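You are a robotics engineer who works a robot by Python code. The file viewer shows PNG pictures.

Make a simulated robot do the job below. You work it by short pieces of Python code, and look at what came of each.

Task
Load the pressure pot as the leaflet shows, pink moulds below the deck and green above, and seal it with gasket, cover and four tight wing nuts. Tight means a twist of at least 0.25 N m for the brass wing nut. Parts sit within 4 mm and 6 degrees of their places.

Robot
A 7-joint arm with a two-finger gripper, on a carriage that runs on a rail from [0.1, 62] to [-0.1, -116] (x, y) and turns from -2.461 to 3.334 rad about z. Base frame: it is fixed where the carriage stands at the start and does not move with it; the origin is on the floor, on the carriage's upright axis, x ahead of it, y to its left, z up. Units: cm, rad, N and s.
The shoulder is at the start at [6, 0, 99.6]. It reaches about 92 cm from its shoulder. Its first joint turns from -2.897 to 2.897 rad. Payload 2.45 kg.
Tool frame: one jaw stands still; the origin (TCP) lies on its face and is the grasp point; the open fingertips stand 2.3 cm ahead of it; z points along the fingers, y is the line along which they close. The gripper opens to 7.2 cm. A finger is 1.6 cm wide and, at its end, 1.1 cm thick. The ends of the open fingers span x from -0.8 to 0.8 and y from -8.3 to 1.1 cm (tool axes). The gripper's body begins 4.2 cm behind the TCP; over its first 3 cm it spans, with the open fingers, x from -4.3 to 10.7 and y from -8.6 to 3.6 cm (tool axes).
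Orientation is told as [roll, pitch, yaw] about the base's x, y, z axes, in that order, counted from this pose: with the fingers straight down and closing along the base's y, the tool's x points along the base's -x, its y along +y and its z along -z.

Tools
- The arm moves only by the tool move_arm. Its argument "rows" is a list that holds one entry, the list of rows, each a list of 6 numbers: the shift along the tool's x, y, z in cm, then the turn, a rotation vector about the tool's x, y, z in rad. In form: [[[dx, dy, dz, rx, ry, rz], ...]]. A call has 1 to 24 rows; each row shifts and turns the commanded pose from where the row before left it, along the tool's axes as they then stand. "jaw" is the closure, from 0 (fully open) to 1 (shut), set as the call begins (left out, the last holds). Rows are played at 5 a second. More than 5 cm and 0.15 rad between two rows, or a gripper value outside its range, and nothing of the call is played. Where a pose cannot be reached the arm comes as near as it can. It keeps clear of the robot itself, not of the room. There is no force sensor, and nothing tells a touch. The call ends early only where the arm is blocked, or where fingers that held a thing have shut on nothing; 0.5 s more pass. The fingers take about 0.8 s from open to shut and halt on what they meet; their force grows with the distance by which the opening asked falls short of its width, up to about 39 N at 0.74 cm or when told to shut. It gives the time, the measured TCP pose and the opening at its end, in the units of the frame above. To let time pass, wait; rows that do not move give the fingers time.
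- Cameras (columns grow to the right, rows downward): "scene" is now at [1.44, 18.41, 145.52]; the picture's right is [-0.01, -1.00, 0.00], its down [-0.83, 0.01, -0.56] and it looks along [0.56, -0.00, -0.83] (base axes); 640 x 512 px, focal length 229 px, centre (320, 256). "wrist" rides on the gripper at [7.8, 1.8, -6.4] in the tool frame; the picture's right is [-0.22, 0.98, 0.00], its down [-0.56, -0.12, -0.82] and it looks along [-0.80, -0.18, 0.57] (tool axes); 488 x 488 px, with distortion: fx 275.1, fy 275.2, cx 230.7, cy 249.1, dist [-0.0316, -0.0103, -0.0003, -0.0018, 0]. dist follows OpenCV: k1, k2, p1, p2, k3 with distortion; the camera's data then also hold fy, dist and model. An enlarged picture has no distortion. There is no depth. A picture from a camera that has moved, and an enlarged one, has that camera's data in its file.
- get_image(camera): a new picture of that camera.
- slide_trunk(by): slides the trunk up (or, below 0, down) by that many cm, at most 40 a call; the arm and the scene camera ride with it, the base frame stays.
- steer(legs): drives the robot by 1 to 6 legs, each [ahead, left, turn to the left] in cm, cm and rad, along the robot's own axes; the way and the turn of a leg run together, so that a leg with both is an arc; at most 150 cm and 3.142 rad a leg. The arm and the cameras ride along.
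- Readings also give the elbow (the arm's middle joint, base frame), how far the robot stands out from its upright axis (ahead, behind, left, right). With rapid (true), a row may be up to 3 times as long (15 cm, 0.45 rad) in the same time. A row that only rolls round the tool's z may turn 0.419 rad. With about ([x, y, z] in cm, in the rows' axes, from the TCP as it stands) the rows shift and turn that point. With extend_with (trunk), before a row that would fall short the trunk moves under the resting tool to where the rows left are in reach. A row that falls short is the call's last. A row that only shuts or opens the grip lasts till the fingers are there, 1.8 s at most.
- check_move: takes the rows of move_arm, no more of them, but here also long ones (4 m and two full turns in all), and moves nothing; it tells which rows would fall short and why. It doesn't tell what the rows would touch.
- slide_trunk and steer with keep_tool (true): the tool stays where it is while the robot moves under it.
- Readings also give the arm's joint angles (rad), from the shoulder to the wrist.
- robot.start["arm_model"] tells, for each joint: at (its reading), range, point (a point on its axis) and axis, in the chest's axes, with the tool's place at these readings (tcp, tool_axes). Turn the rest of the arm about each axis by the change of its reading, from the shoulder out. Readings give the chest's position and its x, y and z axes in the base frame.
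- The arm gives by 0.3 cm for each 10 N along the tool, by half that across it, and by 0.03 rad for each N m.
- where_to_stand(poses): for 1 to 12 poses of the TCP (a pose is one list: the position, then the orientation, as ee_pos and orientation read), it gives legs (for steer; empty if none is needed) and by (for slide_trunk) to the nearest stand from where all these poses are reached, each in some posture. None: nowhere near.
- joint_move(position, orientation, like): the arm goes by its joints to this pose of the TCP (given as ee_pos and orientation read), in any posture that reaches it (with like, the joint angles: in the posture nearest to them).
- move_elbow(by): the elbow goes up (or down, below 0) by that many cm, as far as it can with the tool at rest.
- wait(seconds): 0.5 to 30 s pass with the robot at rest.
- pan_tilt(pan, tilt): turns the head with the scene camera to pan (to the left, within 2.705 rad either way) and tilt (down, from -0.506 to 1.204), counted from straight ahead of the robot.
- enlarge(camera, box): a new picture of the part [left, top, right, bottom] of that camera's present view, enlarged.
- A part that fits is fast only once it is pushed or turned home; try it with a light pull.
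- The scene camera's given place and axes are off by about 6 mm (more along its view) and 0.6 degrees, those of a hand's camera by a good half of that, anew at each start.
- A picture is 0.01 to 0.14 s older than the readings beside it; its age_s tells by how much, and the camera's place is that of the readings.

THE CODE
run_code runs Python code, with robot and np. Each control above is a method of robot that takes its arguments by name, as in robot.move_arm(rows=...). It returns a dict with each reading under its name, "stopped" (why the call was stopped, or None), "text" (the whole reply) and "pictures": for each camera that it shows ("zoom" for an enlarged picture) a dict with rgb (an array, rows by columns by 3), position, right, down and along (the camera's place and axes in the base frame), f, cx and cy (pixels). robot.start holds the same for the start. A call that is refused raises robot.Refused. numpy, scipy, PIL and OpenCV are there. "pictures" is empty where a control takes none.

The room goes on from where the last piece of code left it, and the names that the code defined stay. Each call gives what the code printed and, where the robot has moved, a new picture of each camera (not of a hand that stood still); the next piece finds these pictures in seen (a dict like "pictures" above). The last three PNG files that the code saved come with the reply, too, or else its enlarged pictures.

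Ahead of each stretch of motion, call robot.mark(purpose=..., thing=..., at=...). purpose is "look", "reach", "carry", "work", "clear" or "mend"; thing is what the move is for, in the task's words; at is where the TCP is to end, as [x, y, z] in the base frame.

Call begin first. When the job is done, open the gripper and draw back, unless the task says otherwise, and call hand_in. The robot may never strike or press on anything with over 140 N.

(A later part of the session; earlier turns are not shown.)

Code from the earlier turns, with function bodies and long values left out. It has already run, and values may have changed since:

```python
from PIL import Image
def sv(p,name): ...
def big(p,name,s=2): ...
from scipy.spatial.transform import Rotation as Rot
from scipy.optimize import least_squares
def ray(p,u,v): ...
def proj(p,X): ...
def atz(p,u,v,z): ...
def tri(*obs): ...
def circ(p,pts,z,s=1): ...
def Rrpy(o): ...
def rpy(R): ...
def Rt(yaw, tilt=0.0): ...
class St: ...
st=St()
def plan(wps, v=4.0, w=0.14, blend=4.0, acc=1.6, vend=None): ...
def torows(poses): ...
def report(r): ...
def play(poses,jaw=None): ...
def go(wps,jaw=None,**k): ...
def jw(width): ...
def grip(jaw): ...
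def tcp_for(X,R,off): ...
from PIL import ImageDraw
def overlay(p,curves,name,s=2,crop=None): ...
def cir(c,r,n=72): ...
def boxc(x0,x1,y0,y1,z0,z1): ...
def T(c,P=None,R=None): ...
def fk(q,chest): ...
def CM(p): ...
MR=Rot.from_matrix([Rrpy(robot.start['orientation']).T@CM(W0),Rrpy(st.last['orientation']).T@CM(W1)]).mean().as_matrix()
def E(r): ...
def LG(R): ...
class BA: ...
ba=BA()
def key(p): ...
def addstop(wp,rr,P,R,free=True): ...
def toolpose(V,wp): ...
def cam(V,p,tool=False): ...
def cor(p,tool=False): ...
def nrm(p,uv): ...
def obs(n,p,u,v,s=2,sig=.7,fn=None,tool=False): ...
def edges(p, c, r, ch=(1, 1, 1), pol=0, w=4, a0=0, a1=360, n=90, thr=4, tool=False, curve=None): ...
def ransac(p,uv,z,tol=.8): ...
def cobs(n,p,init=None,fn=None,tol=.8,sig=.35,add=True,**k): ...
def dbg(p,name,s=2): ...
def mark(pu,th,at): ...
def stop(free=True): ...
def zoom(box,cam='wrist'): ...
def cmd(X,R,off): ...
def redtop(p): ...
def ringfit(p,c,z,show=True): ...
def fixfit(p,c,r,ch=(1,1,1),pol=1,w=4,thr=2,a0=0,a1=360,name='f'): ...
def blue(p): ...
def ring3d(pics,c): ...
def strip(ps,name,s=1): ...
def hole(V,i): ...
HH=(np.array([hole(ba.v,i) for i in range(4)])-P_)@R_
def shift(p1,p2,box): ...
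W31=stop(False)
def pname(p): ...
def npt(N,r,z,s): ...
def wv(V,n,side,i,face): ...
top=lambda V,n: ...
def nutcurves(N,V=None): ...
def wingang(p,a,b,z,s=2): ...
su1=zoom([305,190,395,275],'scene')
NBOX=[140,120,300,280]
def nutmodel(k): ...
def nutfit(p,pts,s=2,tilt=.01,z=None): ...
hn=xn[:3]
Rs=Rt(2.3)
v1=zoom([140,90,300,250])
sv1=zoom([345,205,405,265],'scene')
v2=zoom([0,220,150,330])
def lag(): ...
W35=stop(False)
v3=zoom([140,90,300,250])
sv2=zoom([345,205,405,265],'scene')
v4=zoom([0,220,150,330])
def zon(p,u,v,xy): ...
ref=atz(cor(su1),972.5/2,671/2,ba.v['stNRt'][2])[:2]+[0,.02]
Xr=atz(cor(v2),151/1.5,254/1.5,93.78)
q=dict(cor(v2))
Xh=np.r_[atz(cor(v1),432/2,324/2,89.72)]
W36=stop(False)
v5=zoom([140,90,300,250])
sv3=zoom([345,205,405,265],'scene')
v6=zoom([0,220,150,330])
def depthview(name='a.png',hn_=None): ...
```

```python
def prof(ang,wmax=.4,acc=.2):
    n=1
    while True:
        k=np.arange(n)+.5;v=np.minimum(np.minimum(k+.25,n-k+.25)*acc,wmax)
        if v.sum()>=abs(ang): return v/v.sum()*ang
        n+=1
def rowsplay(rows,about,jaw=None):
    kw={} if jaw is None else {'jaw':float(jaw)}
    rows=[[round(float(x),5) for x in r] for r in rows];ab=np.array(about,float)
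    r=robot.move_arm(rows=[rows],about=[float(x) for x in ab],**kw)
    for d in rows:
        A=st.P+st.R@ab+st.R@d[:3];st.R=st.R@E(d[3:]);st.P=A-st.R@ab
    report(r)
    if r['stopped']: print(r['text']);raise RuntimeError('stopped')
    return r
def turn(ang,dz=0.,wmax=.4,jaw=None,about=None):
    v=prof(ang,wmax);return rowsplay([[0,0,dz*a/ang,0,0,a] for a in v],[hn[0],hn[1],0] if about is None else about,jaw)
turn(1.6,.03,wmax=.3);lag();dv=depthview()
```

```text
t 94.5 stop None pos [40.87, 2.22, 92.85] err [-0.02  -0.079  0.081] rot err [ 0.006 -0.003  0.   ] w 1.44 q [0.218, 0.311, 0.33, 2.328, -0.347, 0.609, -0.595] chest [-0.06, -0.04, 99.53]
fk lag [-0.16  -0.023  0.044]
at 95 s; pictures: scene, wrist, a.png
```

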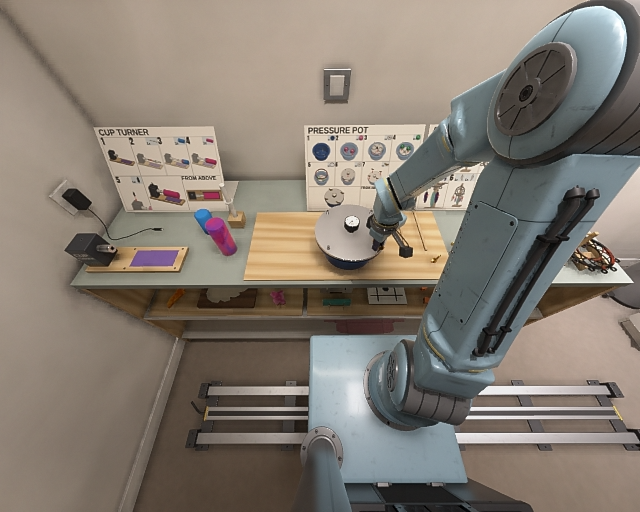

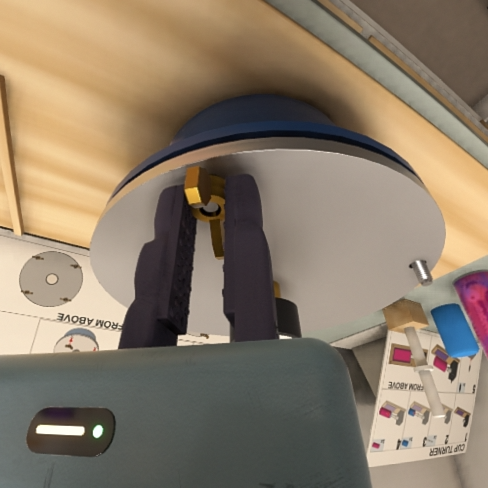

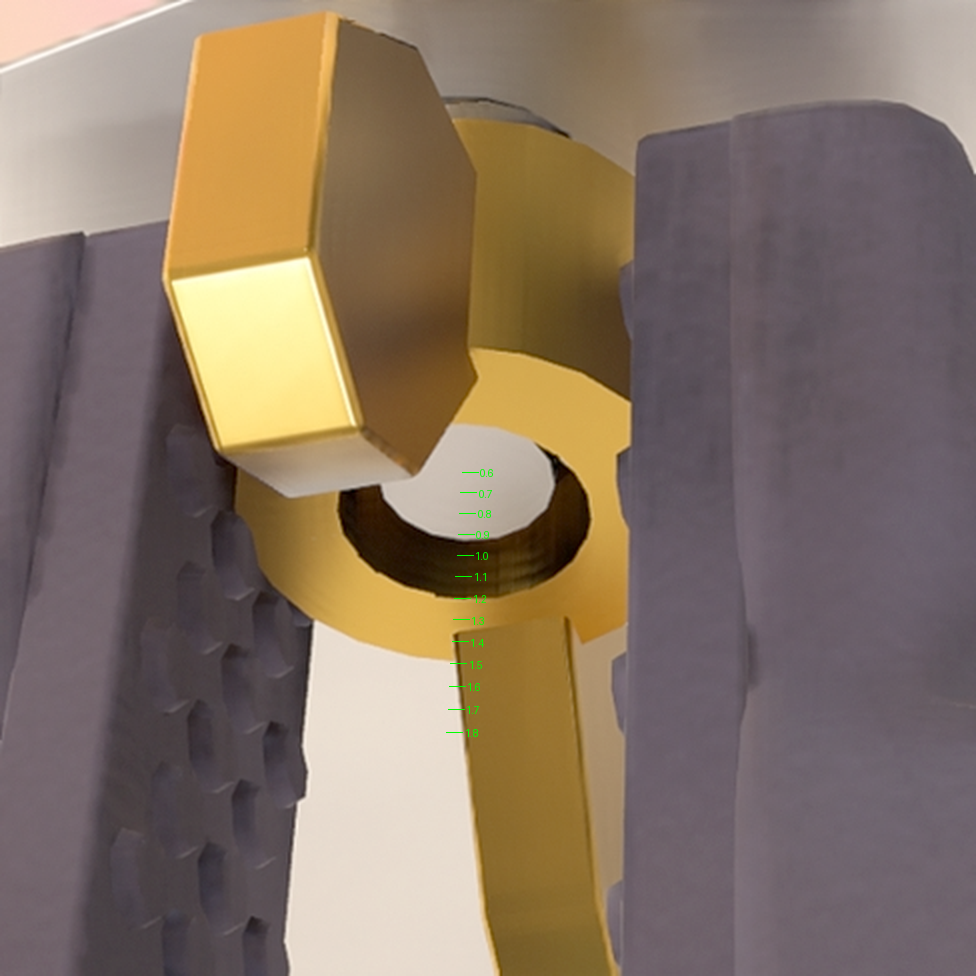

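```python
turn(3.4,.08,wmax=.4);lag();dv=depthview();print([l for l in st.last['text'].split('\n') if 'allow' in l or 'elbow' in l])
```

```text
Traceback (most recent call last):
  File "code71", line 1, in <module>
    turn(3.4,.08,wmax=.4);lag();dv=depthview();print([l for l in st.last['text'].split('\n') if 'allow' in l or 'elbow' in l])
    ~~~~^^^^^^^^^^^^^^^^^
  File "code70", line 17, in turn
    v=prof(ang,wmax);return rowsplay([[0,0,dz*a/ang,0,0,a] for a in v],[hn[0],hn[1],0] if about is None else about,jaw)
                            ~~~~~~~~^^^^^^^^^^^^^^^^^^^^^^^^^^^^^^^^^^^^^^^^^^^^^^^^^^^^^^^^^^^^^^^^^^^^^^^^^^^^^^^^^^^
  File "code70", line 10, in rowsplay
    r=robot.move_arm(rows=[rows],about=[float(x) for x in ab],**kw)
Refused: row 2 steps farther than a row can; nothing moved
at 95 s; pictures: scene, wrist
```

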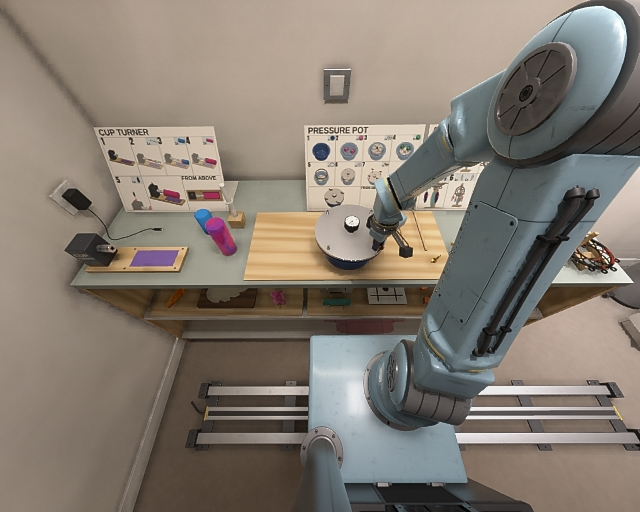

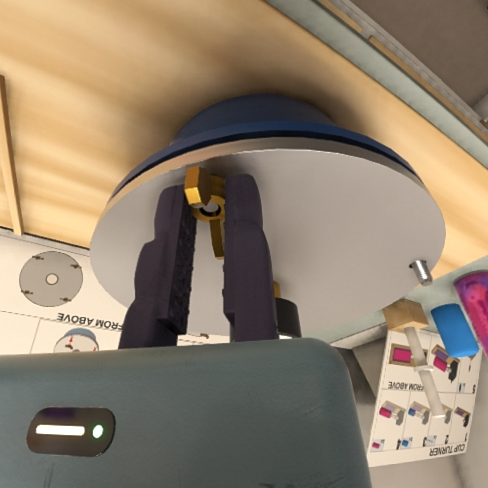

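```python
turn(3.4,.08,wmax=.272);lag();dv=depthview();print([l for l in st.last['text'].split('\n') if 'allow' in l or 'elbow' in l])
```

```text
t 97.7 stop None pos [41.64, 1.22, 92.8] err [0.    0.088 0.112] rot err [-0.001 -0.     0.004] w 1.44 q [-0.522, 0.361, -0.583, 2.302, 0.201, 0.656, 2.182] chest [-0.05, -0.04, 99.53]
fk lag [-0.013 -0.046  0.114]
['elbow: [22.17, 6.91, 136.23]', "joints allow a turn about the tool's z of: [2.967, -6.283]"]
at 98 s; pictures: scene, wrist, a.png
```

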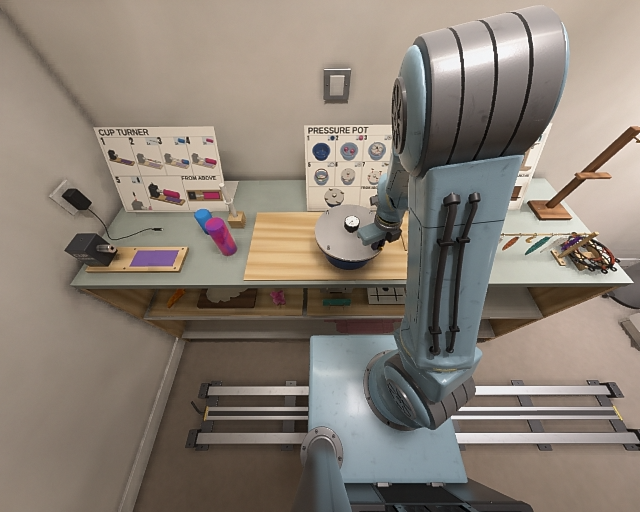

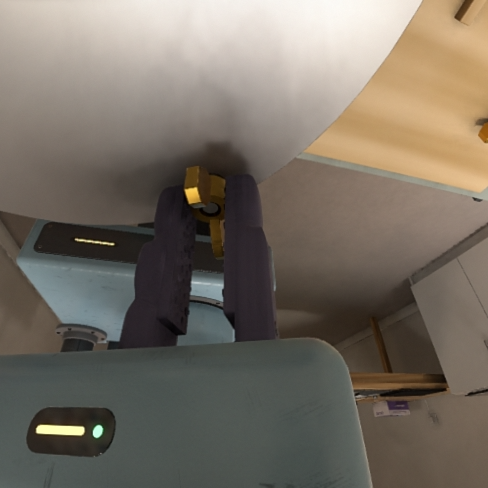

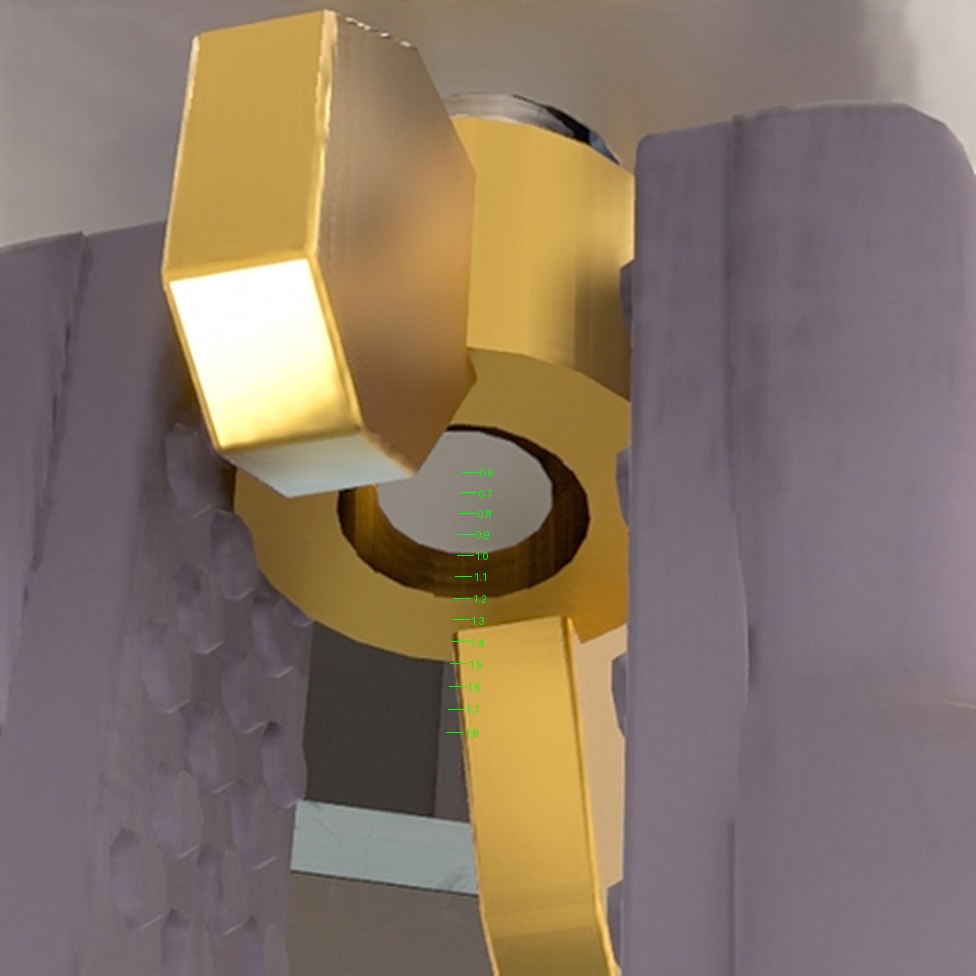

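```python
qd=cor(dv,tool=True)
D=[(2.3,.89,[(445,76),(500,74),(560,98),(598,142)]),(.7,.925,[(450,97),(500,100),(560,126)]),(-2.7,.99,[(455,96),(500,94),(560,107),(612,150)])]
def f(x):
    r=[]
    for psi,dep,pts in D:
        c=hn[:2]+(Rt(psi).T@np.r_[x[1:3],0])[:2]
        r+=[np.linalg.norm(atz(qd,u/2,v/2,hn[2]+x[0]-dep)[:2]-c)-.51 for u,v in pts]
    return r
s=least_squares(f,[1.47,0,0]);print(s.x,s.fun)
S3=np.array([ba.v[n] for n in ('stFRt','stFLt','stNLt')]);P_,R_=toolpose(ba.v,W31);print(S3-(HH@R_.T+P_)[:3])
sv4=zoom([345,205,405,265],'scene');big(sv4,'b.png')
```

```text
[ 1.405  0.048 -0.032] [-0.014  0.004  0.005 -0.007 -0.004  0.002  0.006 -0.005 -0.003  0.012  0.006]
[[-0.052  0.023  1.366]
 [-0.043  0.026  1.354]
 [-0.055  0.037  1.434]]
at 98 s; pictures: b.png
```

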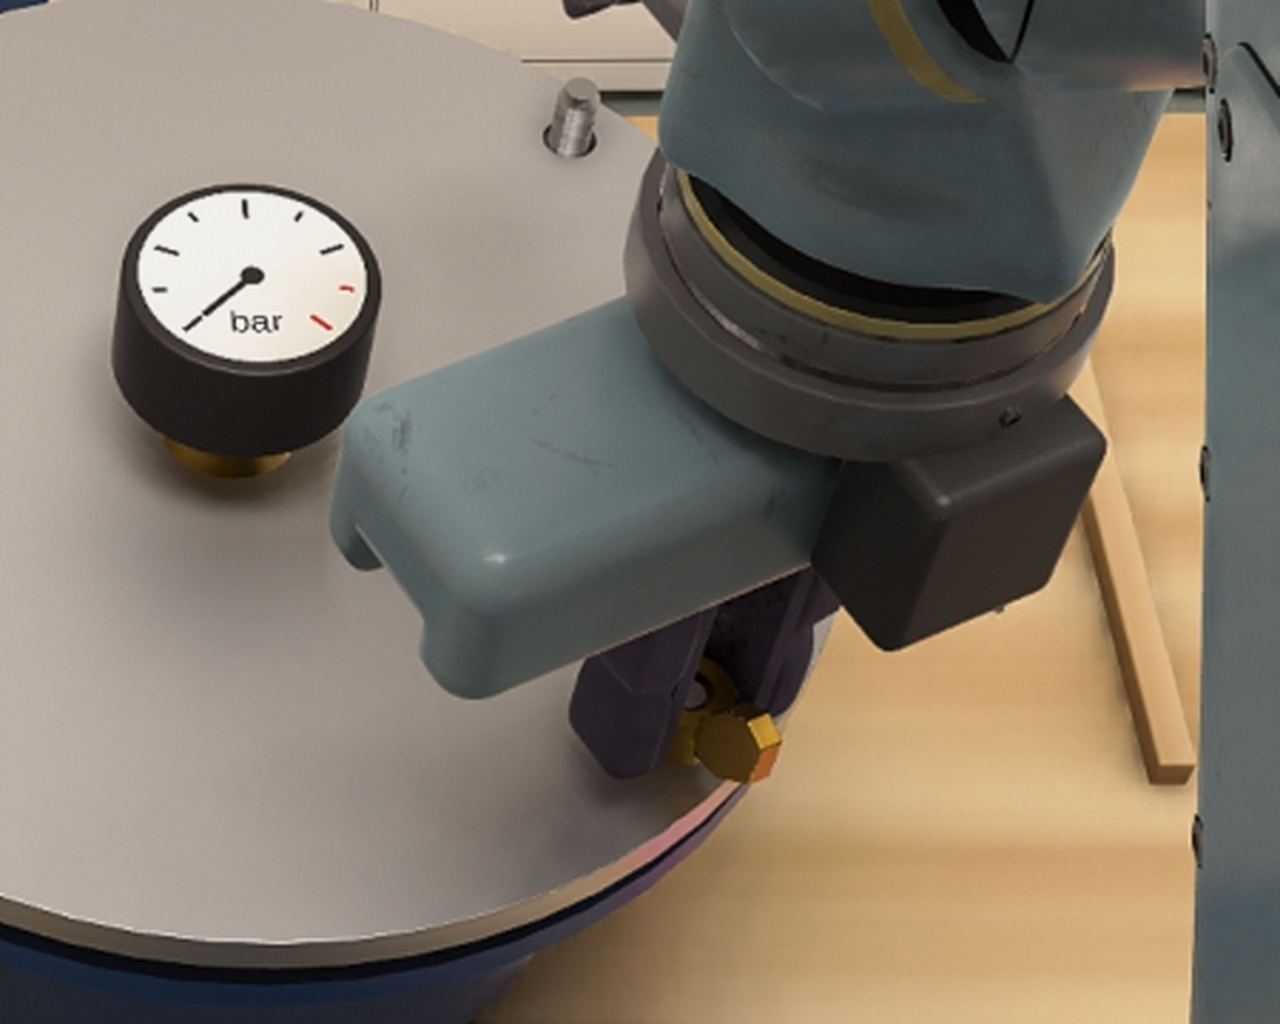

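```python
from scipy.optimize import brentq
def mink(d,off):
    return brentq(lambda r:np.linalg.norm(np.maximum(np.abs(d*r)-[.8,.6],0))-off,.5,5)
def spinpose(A,z,th,psi,off=1.15):
    R=Rt(psi);d=np.array([np.cos(th),np.sin(th),0]);r=mink((R.T@d)[:2],off)
    return np.r_[A[:2],z]+r*d-R@[0,.6,0],R
def spinpath(A,z0,z1,psi0,psi1,k,step=.45):
    dth=(psi1-psi0)-2*np.pi*k;f=np.cumsum(prof(1.,step/abs(dth),.3/abs(dth)))
    return [spinpose(A,z0+(z1-z0)*t,psi0+np.pi/2+dth*t,psi0+(psi1-psi0)*t) for t in f]
def gaugeclear(ps,w):
    return min(np.linalg.norm((p+R@[x,-w-1.45,0])[:2]-ba.v['rim'][:2]) for p,R in ps for x in(-.8,0,.8))-2.3
A1=st.P+st.R@[hn[0],hn[1],0];psi=-2.7;print(rpy(st.R),A1)
SP=spinpath(A1,A1[2]+.1,A1[2]-.05,psi,psi+3.0,3);print(len(SP),gaugeclear(SP,3.75))
mark('work','wing nut',SP[-1][0])
grip(jw(3.75));dv0=depthview('c.png')
play(SP[:10])
x1=zoom([110,110,330,330]);big(x1,'a.png');sv4=zoom([345,205,405,265],'scene');big(sv4,'b.png')
```

```text
[ 0.   0.  -2.7] [41.341  1.764 92.688]
37 7.099527740328125
t 98.4 stop None pos [41.73, 1.02, 92.74] err [ 0.09  -0.112  0.052] rot err [-0.001 -0.     0.002] w 3.73 q [-0.518, 0.365, -0.581, 2.304, 0.204, 0.653, 2.178] chest [-0.04, -0.05, 99.53]
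t 100.8 stop None pos [41.88, 3.7, 92.83] err [-0.033  0.07   0.081] rot err [0.003 0.002 0.001] w 3.73 q [-0.38, 0.337, -0.333, 2.29, 0.054, 0.634, 1.623] chest [-0.05, -0.03, 99.58]
at 101 s; pictures: scene, wrist, c.png, a.png, b.png
```

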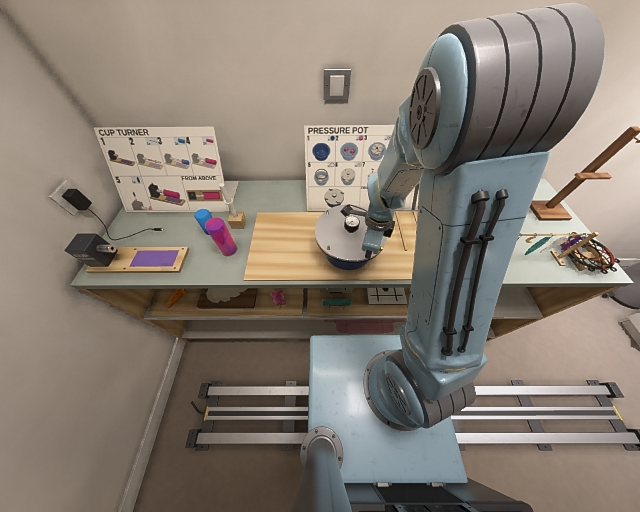

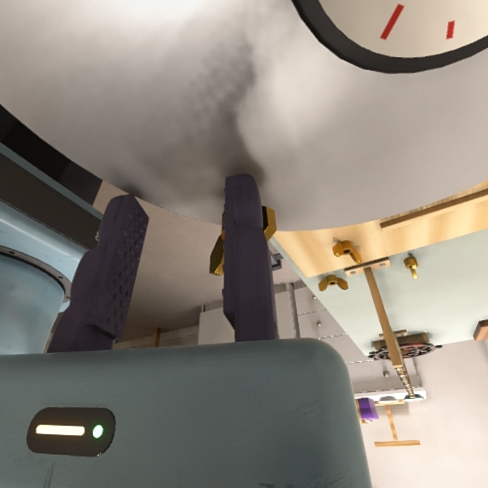

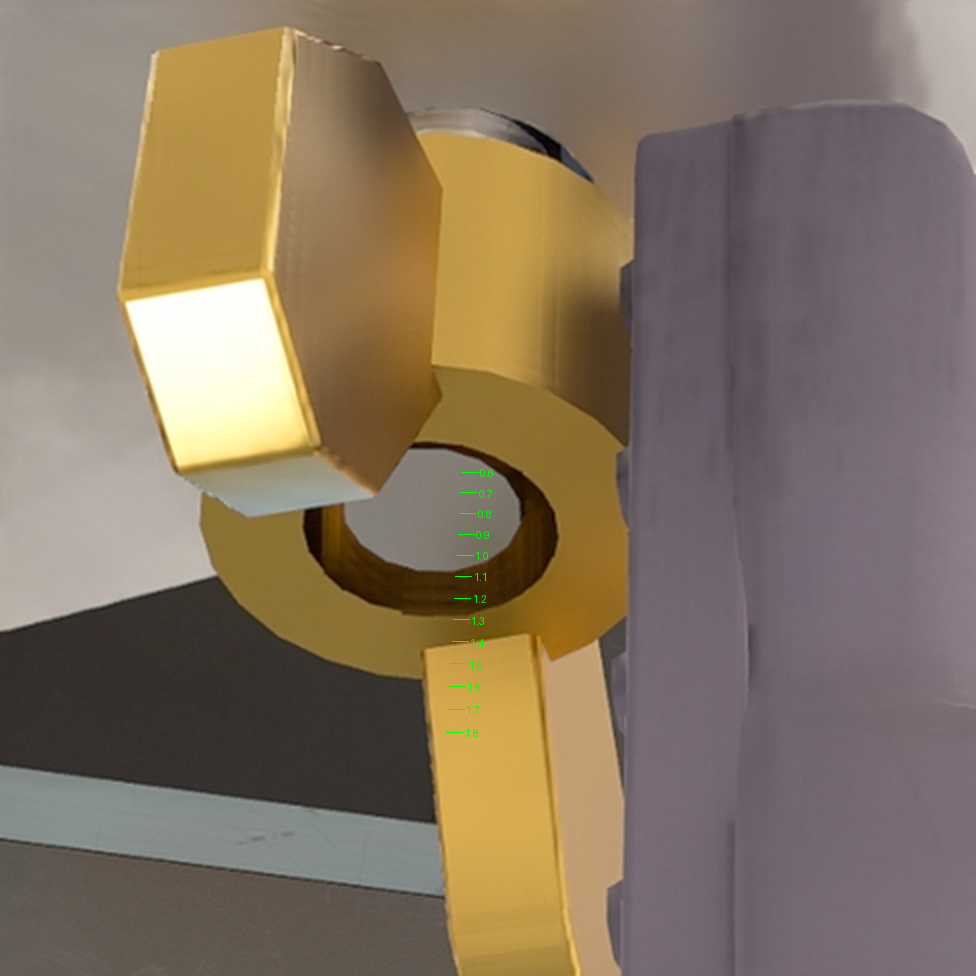

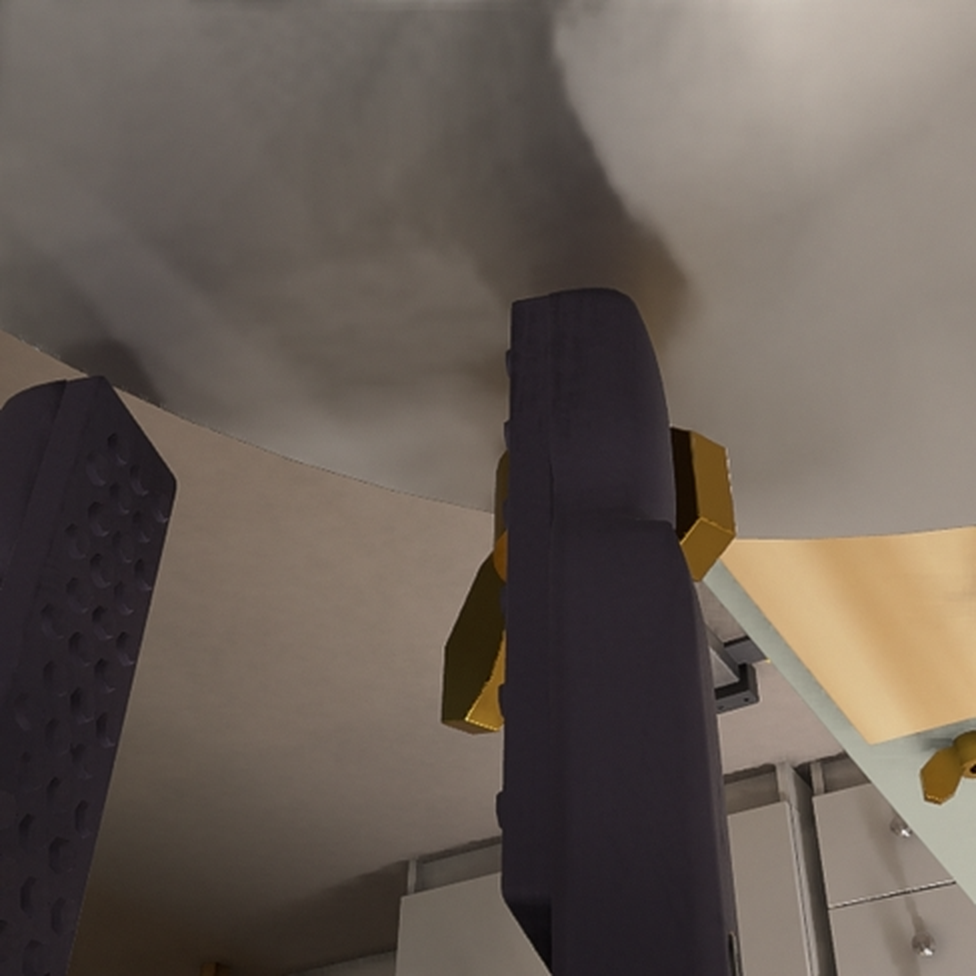

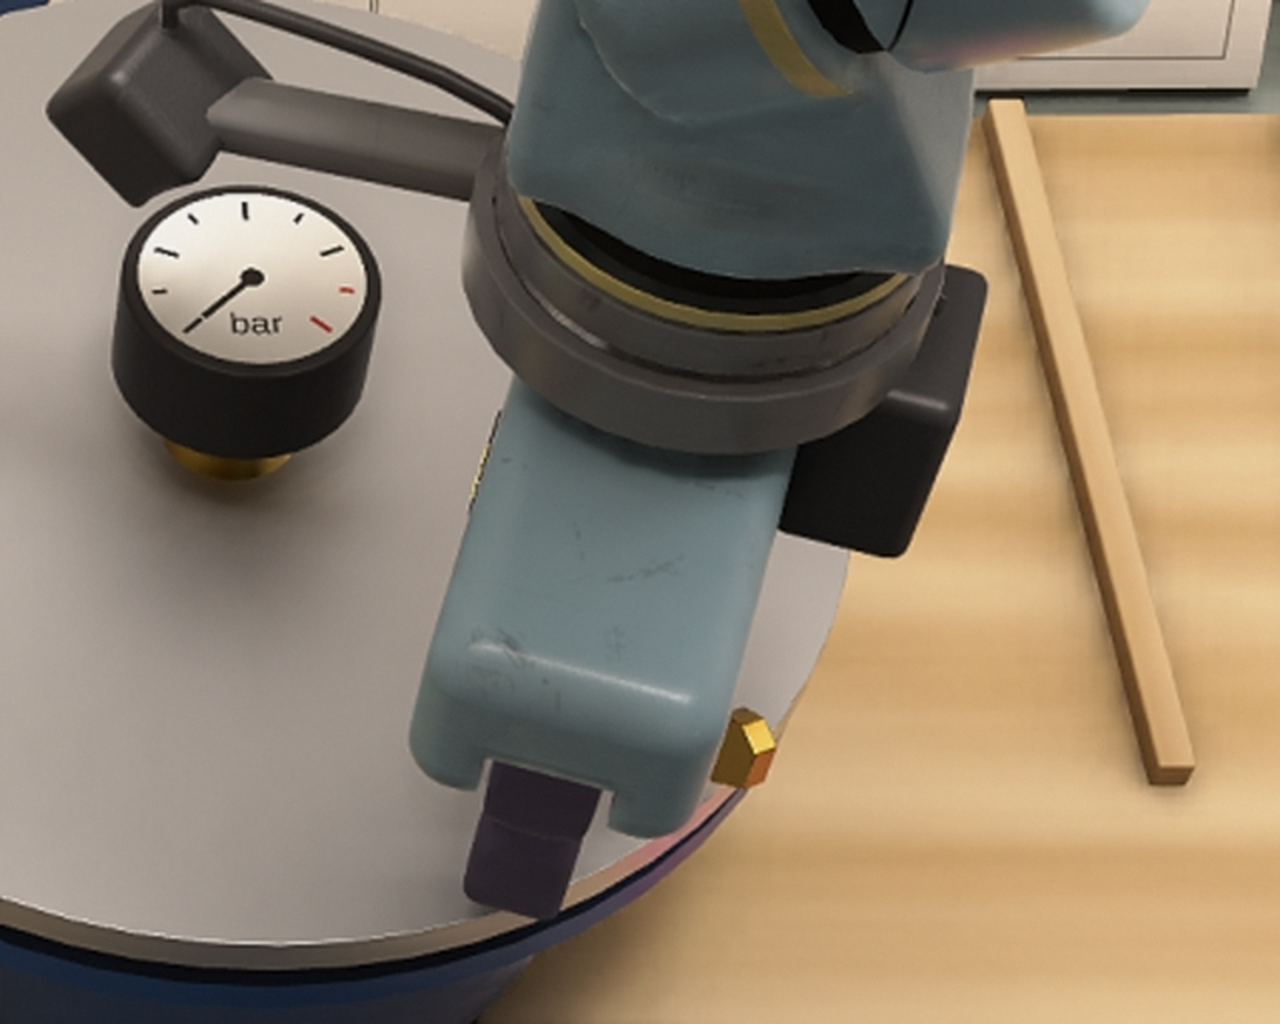

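```python
dth=3.0-6*np.pi;t0=(rpy(st.R)[2]-psi)/3.0
f=t0+(1-t0)*np.cumsum(prof(1.,.51/abs(dth*(1-t0)),.3/abs(dth*(1-t0))));print(len(f))
play([spinpose(A1,A1[2]+.1-.15*t,psi+np.pi/2+dth*t,psi+3.0*t) for t in f])
x2=zoom([140,120,300,280]);big(x2,'a.png');sv4=zoom([345,205,405,265],'scene');big(sv4,'b.png')
```

```text
24
t 106.0 stop None pos [41.03, 2.83, 92.72] err [ 0.029 -0.033  0.082] rot err [-0.002  0.002  0.   ] w 3.73 q [0.098, 0.311, 0.209, 2.321, -0.283, 0.604, -0.243] chest [-0.04, -0.03, 99.58]
at 106 s; pictures: scene, wrist, a.png, b.png
```

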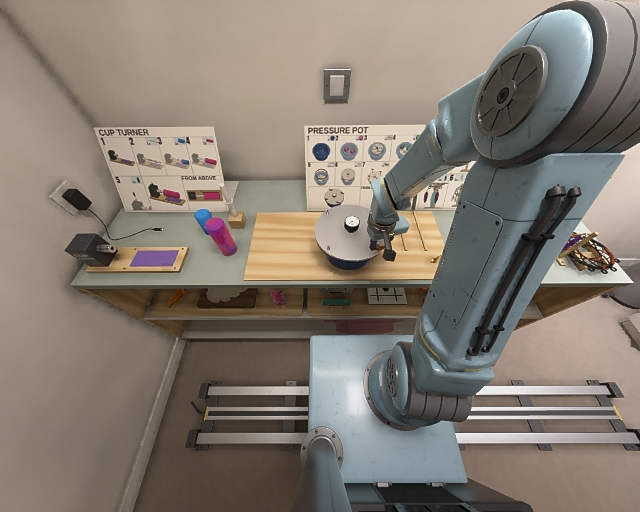

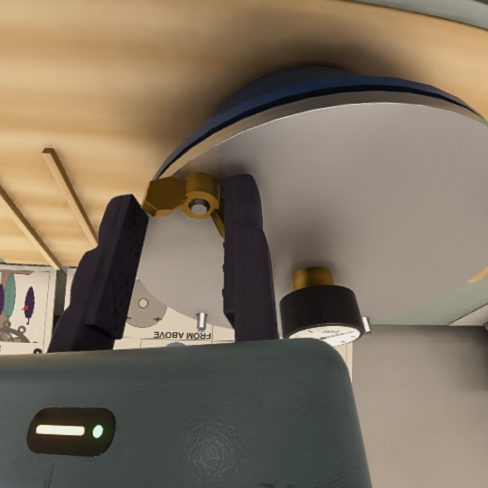

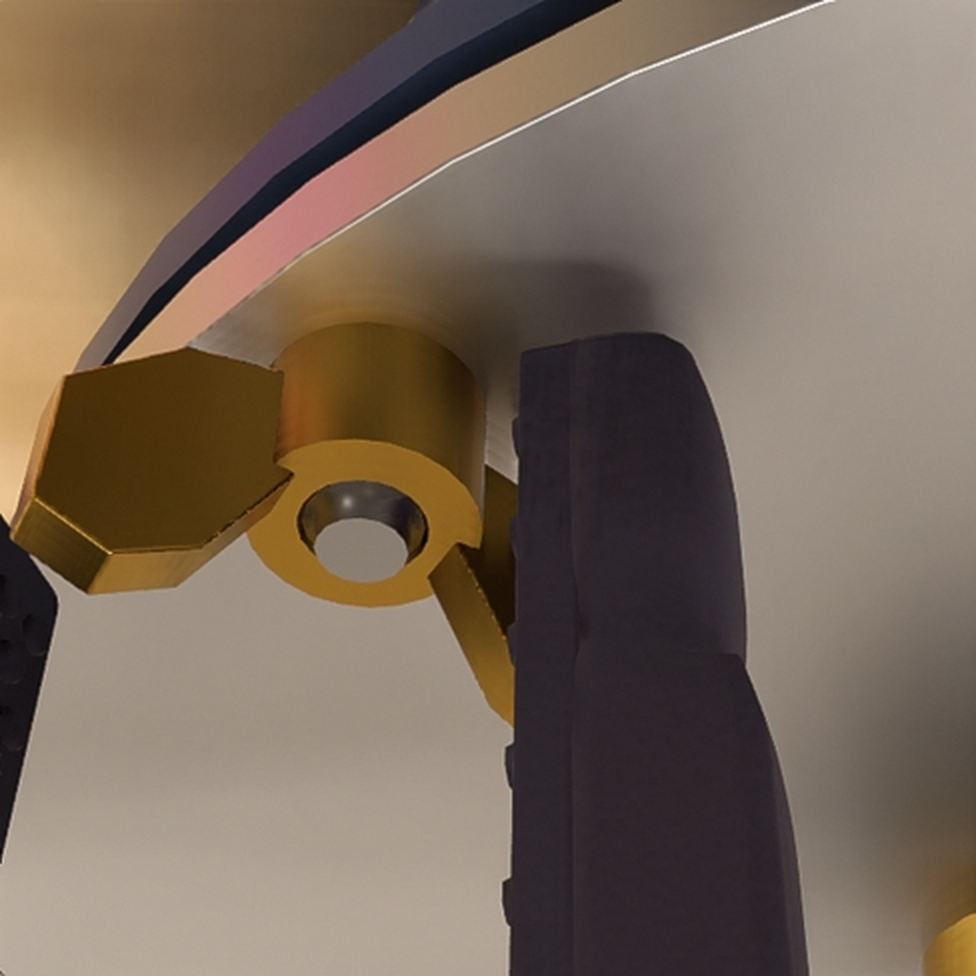

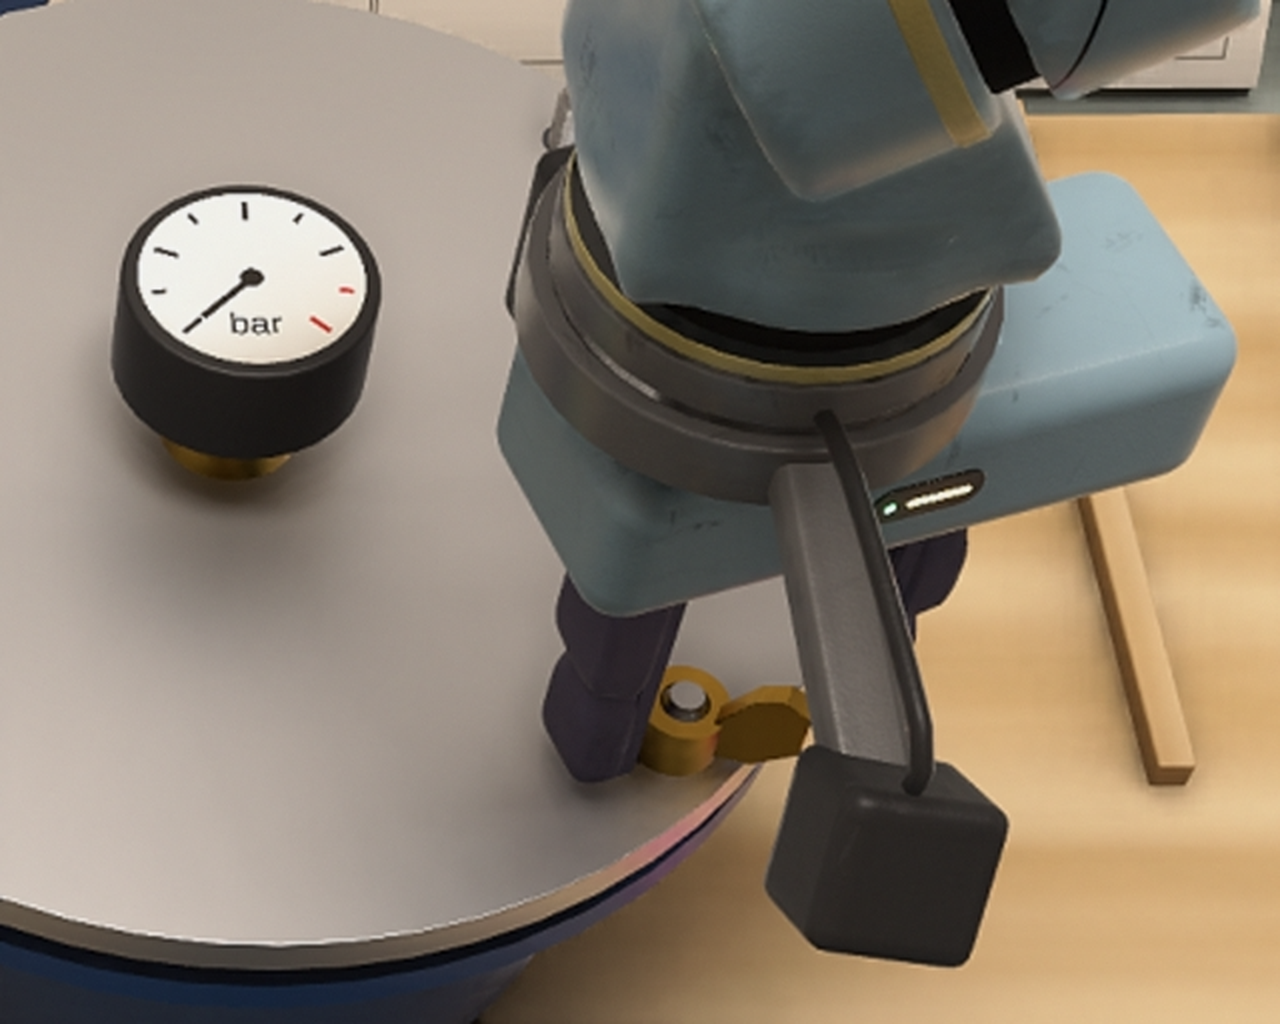

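```python
def studdepth(p,x,u,v,s=2):
    o,d=ray(cor(p,tool=True),u/s,v/s);t=((x[:2]-o[:2])@d[:2])/(d[:2]@d[:2]);X=o+d*t;print('depth',round(x[2]-X[2],3),X[:2]-x[:2]);return x[2]-X[2]
x=nutfit(x2,{(1,1,0):(188,348),(1,1,1):(64,376),(1,1,2):(33,497),(1,1,3):(107,552),(1,1,4):(203,548),(1,-1,2):(12,540),(1,-1,3):(89,594),(1,-1,4):(177,587),'c':(363,525)})
studdepth(x2,x,361.5,550)
def regrip(x,ang,zt=2.56):
    # swing the open hand about the nut's axis by ang (ccw from above), ending with the fixed pad on the hub
    A=st.P+st.R@[x[0],x[1],0];R0_=st.R.copy();f=np.cumsum(prof(1.,.148/abs(ang),.15/abs(ang)));ps=[]
    for t in f:
        R=R0_@E([0,0,-ang*t]);o=np.array([x[0],x[1],0])*(1-t*t)+np.array([0,-.76,0])*t*t
        ps.append((A-R@o+[0,0,(zt-x[2])*t],R))
    play(ps);return grip(1)
regrip(x,-x[5]);dv=depthview()
```

```text
nut in hand [ 0.026 -1.141  2.825 -0.004  0.    -0.808] rms 0.76
depth 1.325 [ 0.002 -0.006]
t 107.6 stop None pos [40.63, 2.08, 92.49] err [-0.003 -0.024  0.116] rot err [-0.003  0.004  0.005] w 3.73 q [0.281, 0.326, 0.403, 2.337, -0.414, 0.602, -0.939] chest [-0.04, -0.04, 99.57]
t 108.3 stop None pos [40.67, 2.03, 92.49] err [ 0.037 -0.074  0.116] rot err [-0.004  0.003 -0.002] w 1.43 q [0.279, 0.326, 0.4, 2.335, -0.412, 0.602, -0.932] chest [-0.03, -0.06, 99.57]
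at 108 s; pictures: scene, wrist, a.png
```

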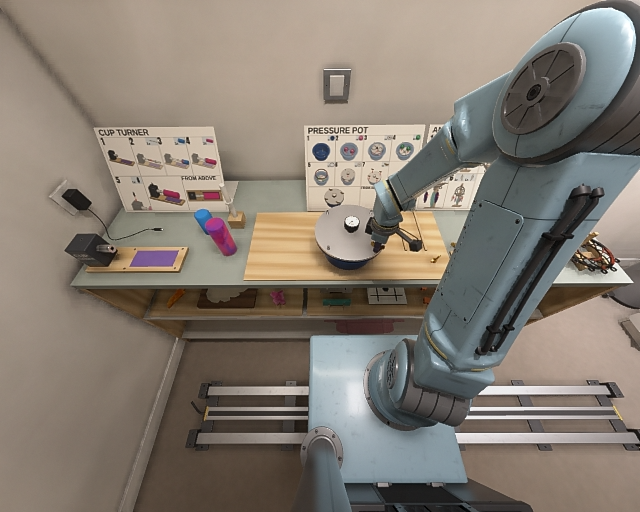

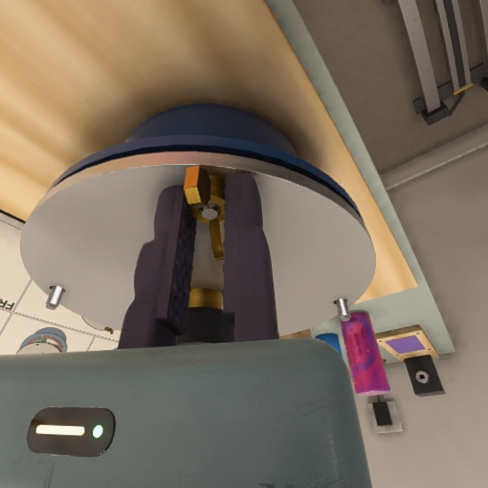

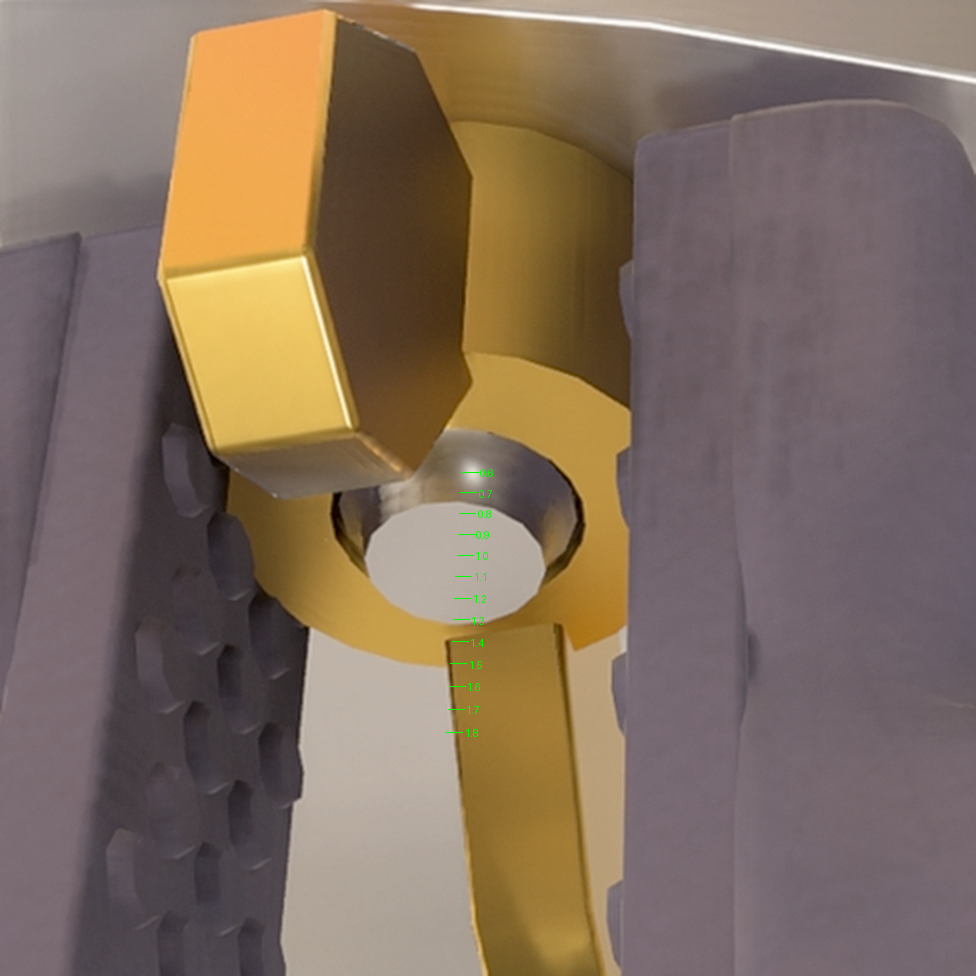

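```python
def zlag(): return LG(Rrpy(st.last['orientation'])@st.R.T)[2]
def camlag():
    w=robot.get_image(camera='wrist')['pictures']['wrist'];return LG(Rot.from_matrix(CM(w)).as_matrix()@MR.T@st.R.T)[2]
def wingedge():
    p=zoom([170,165,255,250]);a=p['rgb'].astype(float);m=(a[...,0]-a[...,2])/(a[...,0]+a[...,2]+10)
    row=m[128:140].mean(0);i=np.argmax(row>.25);return i
tot=20.04;e0=wingedge();print(e0,camlag())
for a in (2.5,.8,.55,.55,.45):
    turn(a,a*.02,wmax=.272);tot+=a;e1=wingedge();print('tot',round(tot,2),'lag',round(zlag(),4),round(camlag(),4),'wing',e1)
    if zlag()>.009 or abs(e1-e0)>6: break
dv=depthview();print([l for l in st.last['text'].split('\n') if 'allow' in l or 'elbow' in l])
```

```text
79 -0.0019872186817417145
t 110.9 stop None pos [42.0, 2.07, 92.39] err [0.053 0.153 0.066] rot err [ 0.001 -0.002 -0.004] w 1.43 q [-0.26, 0.337, -0.246, 2.297, 0.009, 0.606, 1.127] chest [-0.04, -0.05, 99.58]
tot 22.54 lag -0.0043 -0.0049 wing 81
t 112.6 stop None pos [41.89, 1.41, 92.36] err [0.062 0.025 0.052] rot err [-0.002 -0.001 -0.002] w 1.43 q [-0.401, 0.353, -0.431, 2.302, 0.129, 0.618, 1.784] chest [-0.01, -0.06, 99.72]
tot 23.34 lag -0.0023 -0.0034 wing 80
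t 113.6 stop None pos [41.64, 1.28, 92.49] err [0.109 0.132 0.193] rot err [-0.002 -0.001 -0.002] w 1.43 q [-0.525, 0.374, -0.588, 2.313, 0.234, 0.637, 2.21] chest [-0.0, -0.04, 99.73]
tot 23.89 lag -0.0023 -0.0058 wing 80
t 114.5 stop None pos [41.17, 1.05, 92.3] err [ 0.016 -0.051  0.014] rot err [-0.002  0.001 -0.   ] w 1.43 q [-0.656, 0.407, -0.752, 2.323, 0.344, 0.668, 2.621] chest [-0.02, -0.04, 99.73]
tot 24.44 lag -0.0005 -0.0008 wing 80
t 115.5 stop None pos [40.86, 1.23, 92.32] err [-0.004  0.015  0.043] rot err [0.    0.002 0.003] w 1.43 q [-0.862, 0.51, -1.033, 2.33, 0.534, 0.782, 2.808] chest [-0.03, -0.04, 99.67]
tot 24.89 lag 0.0025 0.0024 wing 80
['elbow: [22.47, 14.44, 134.04]', "joints allow a turn about the tool's z of: [1.92, -6.283]"]
at 116 s; pictures: scene, wrist, a.png
```

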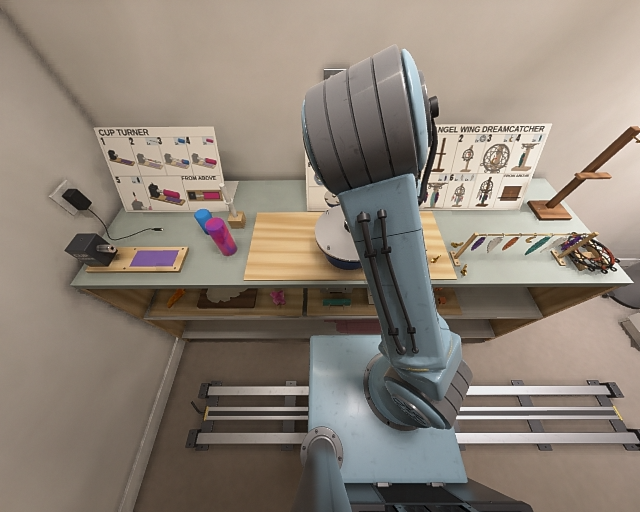

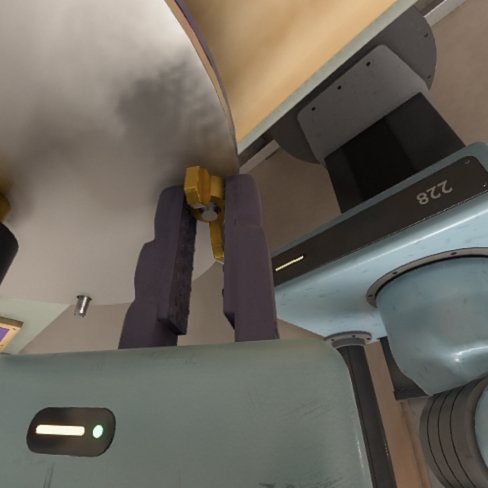

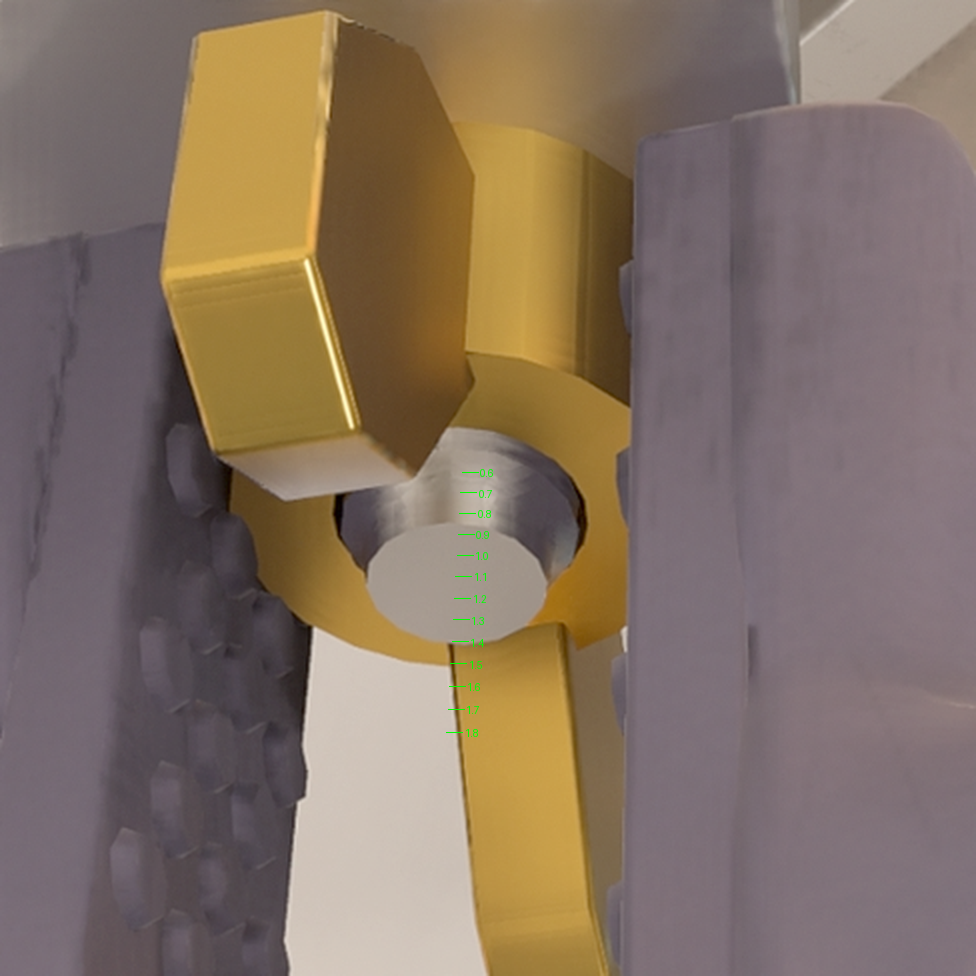

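```python
for a in (.3,.3,.3):
    turn(a,a*.02,wmax=.2);tot+=a;e1=wingedge();print('tot',round(tot,2),'lag',round(zlag(),4),round(camlag(),4),'wing',e1)
    if zlag()>.011 or abs(e1-e0)>6: break
dv=depthview();print([l for l in st.last['text'].split('\n') if 'allow' in l or 'elbow' in l])
```

```text
t 116.4 stop None pos [40.78, 1.22, 92.4] err [ 0.069 -0.138  0.129] rot err [ 0.003 -0.     0.005] w 1.43 q [-0.998, 0.667, -1.267, 2.337, 0.677, 0.965, 2.847] chest [0.03, 0.04, 99.61]
tot 25.19 lag 0.0045 0.0034 wing 78
t 117.3 stop None pos [40.61, 1.51, 92.49] err [ 0.003 -0.029  0.225] rot err [-0.004 -0.001  0.004] w 1.37 q [-1.07, 0.873, -1.463, 2.339, 0.745, 1.218, 2.911] chest [0.02, 0.06, 99.64]
tot 25.49 lag 0.0035 0.0018 wing 32
['elbow: [24.56, 25.75, 125.12]', "joints allow a turn about the tool's z of: [1.396, -6.283]"]
at 117 s; pictures: scene, wrist, a.png
```

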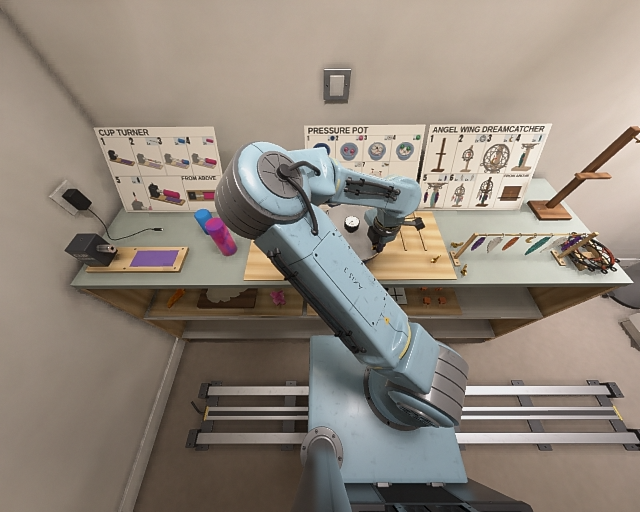

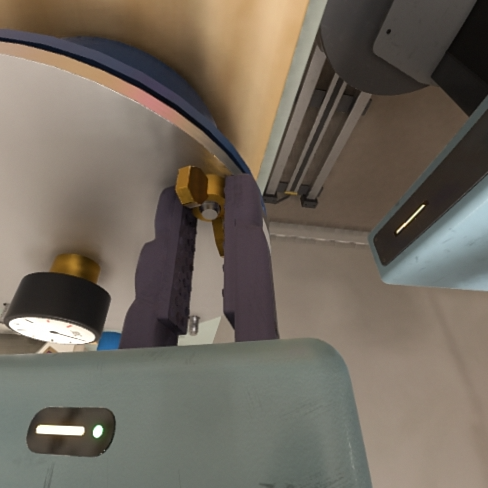

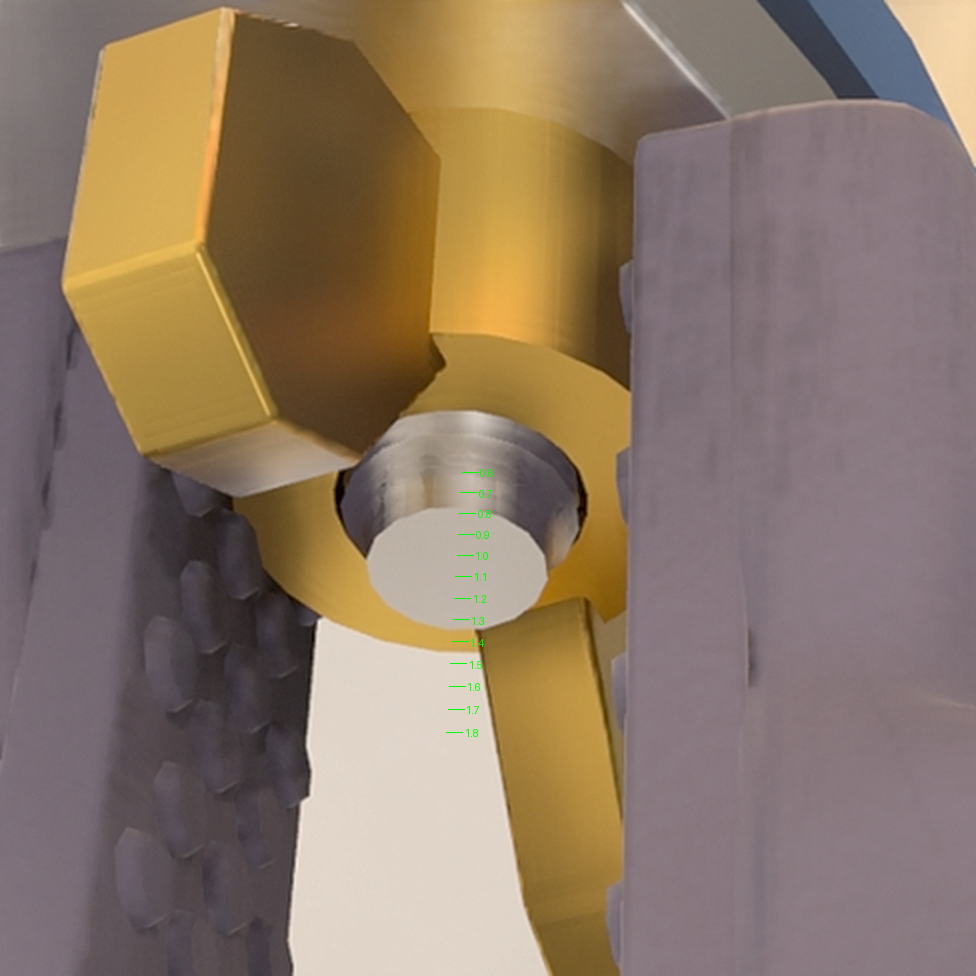

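```python
x=nutfit(dv,{(1,-1,1):(104,47),(1,-1,2):(63,288),(1,-1,3):(143,456),(1,-1,4):(234,497),(1,1,1):(228,7),(1,1,2):(201,246),(1,1,3):(275,417),(1,1,4):(362,457),(1,1,0):(353,42)})
print('nut total',tot+x[5]);studdepth(dv,x,457,568)
turn(.42,0,wmax=.2);tot+=.42;print('tot',round(tot,2),'lag',round(zlag(),4),round(camlag(),4))
dv=depthview();print([l for l in st.last['text'].split('\n') if 'allow' in l or 'elbow' in l]);x3=zoom(NBOX);big(x3,'a.png')
```

```text
nut in hand [ 0.027 -0.686  2.574 -0.001 -0.001 -0.142] rms 0.91
nut total 25.34777511866974
depth 1.412 [ 0.003 -0.01 ]
t 118.3 stop None pos [40.61, 2.01, 92.46] err [0.05  0.183 0.195] rot err [ 0.007 -0.001  0.008] w 1.38 q [-1.075, 1.173, -1.677, 2.337, 0.714, 1.648, 3.012] chest [0.01, 0.06, 99.59]
tot 25.91 lag 0.0075 0.0066
['elbow: [26.93, 30.84, 115.69]', "joints allow a turn about the tool's z of: [0.873, -6.283]"]
at 118 s; pictures: scene, wrist, a.png
```

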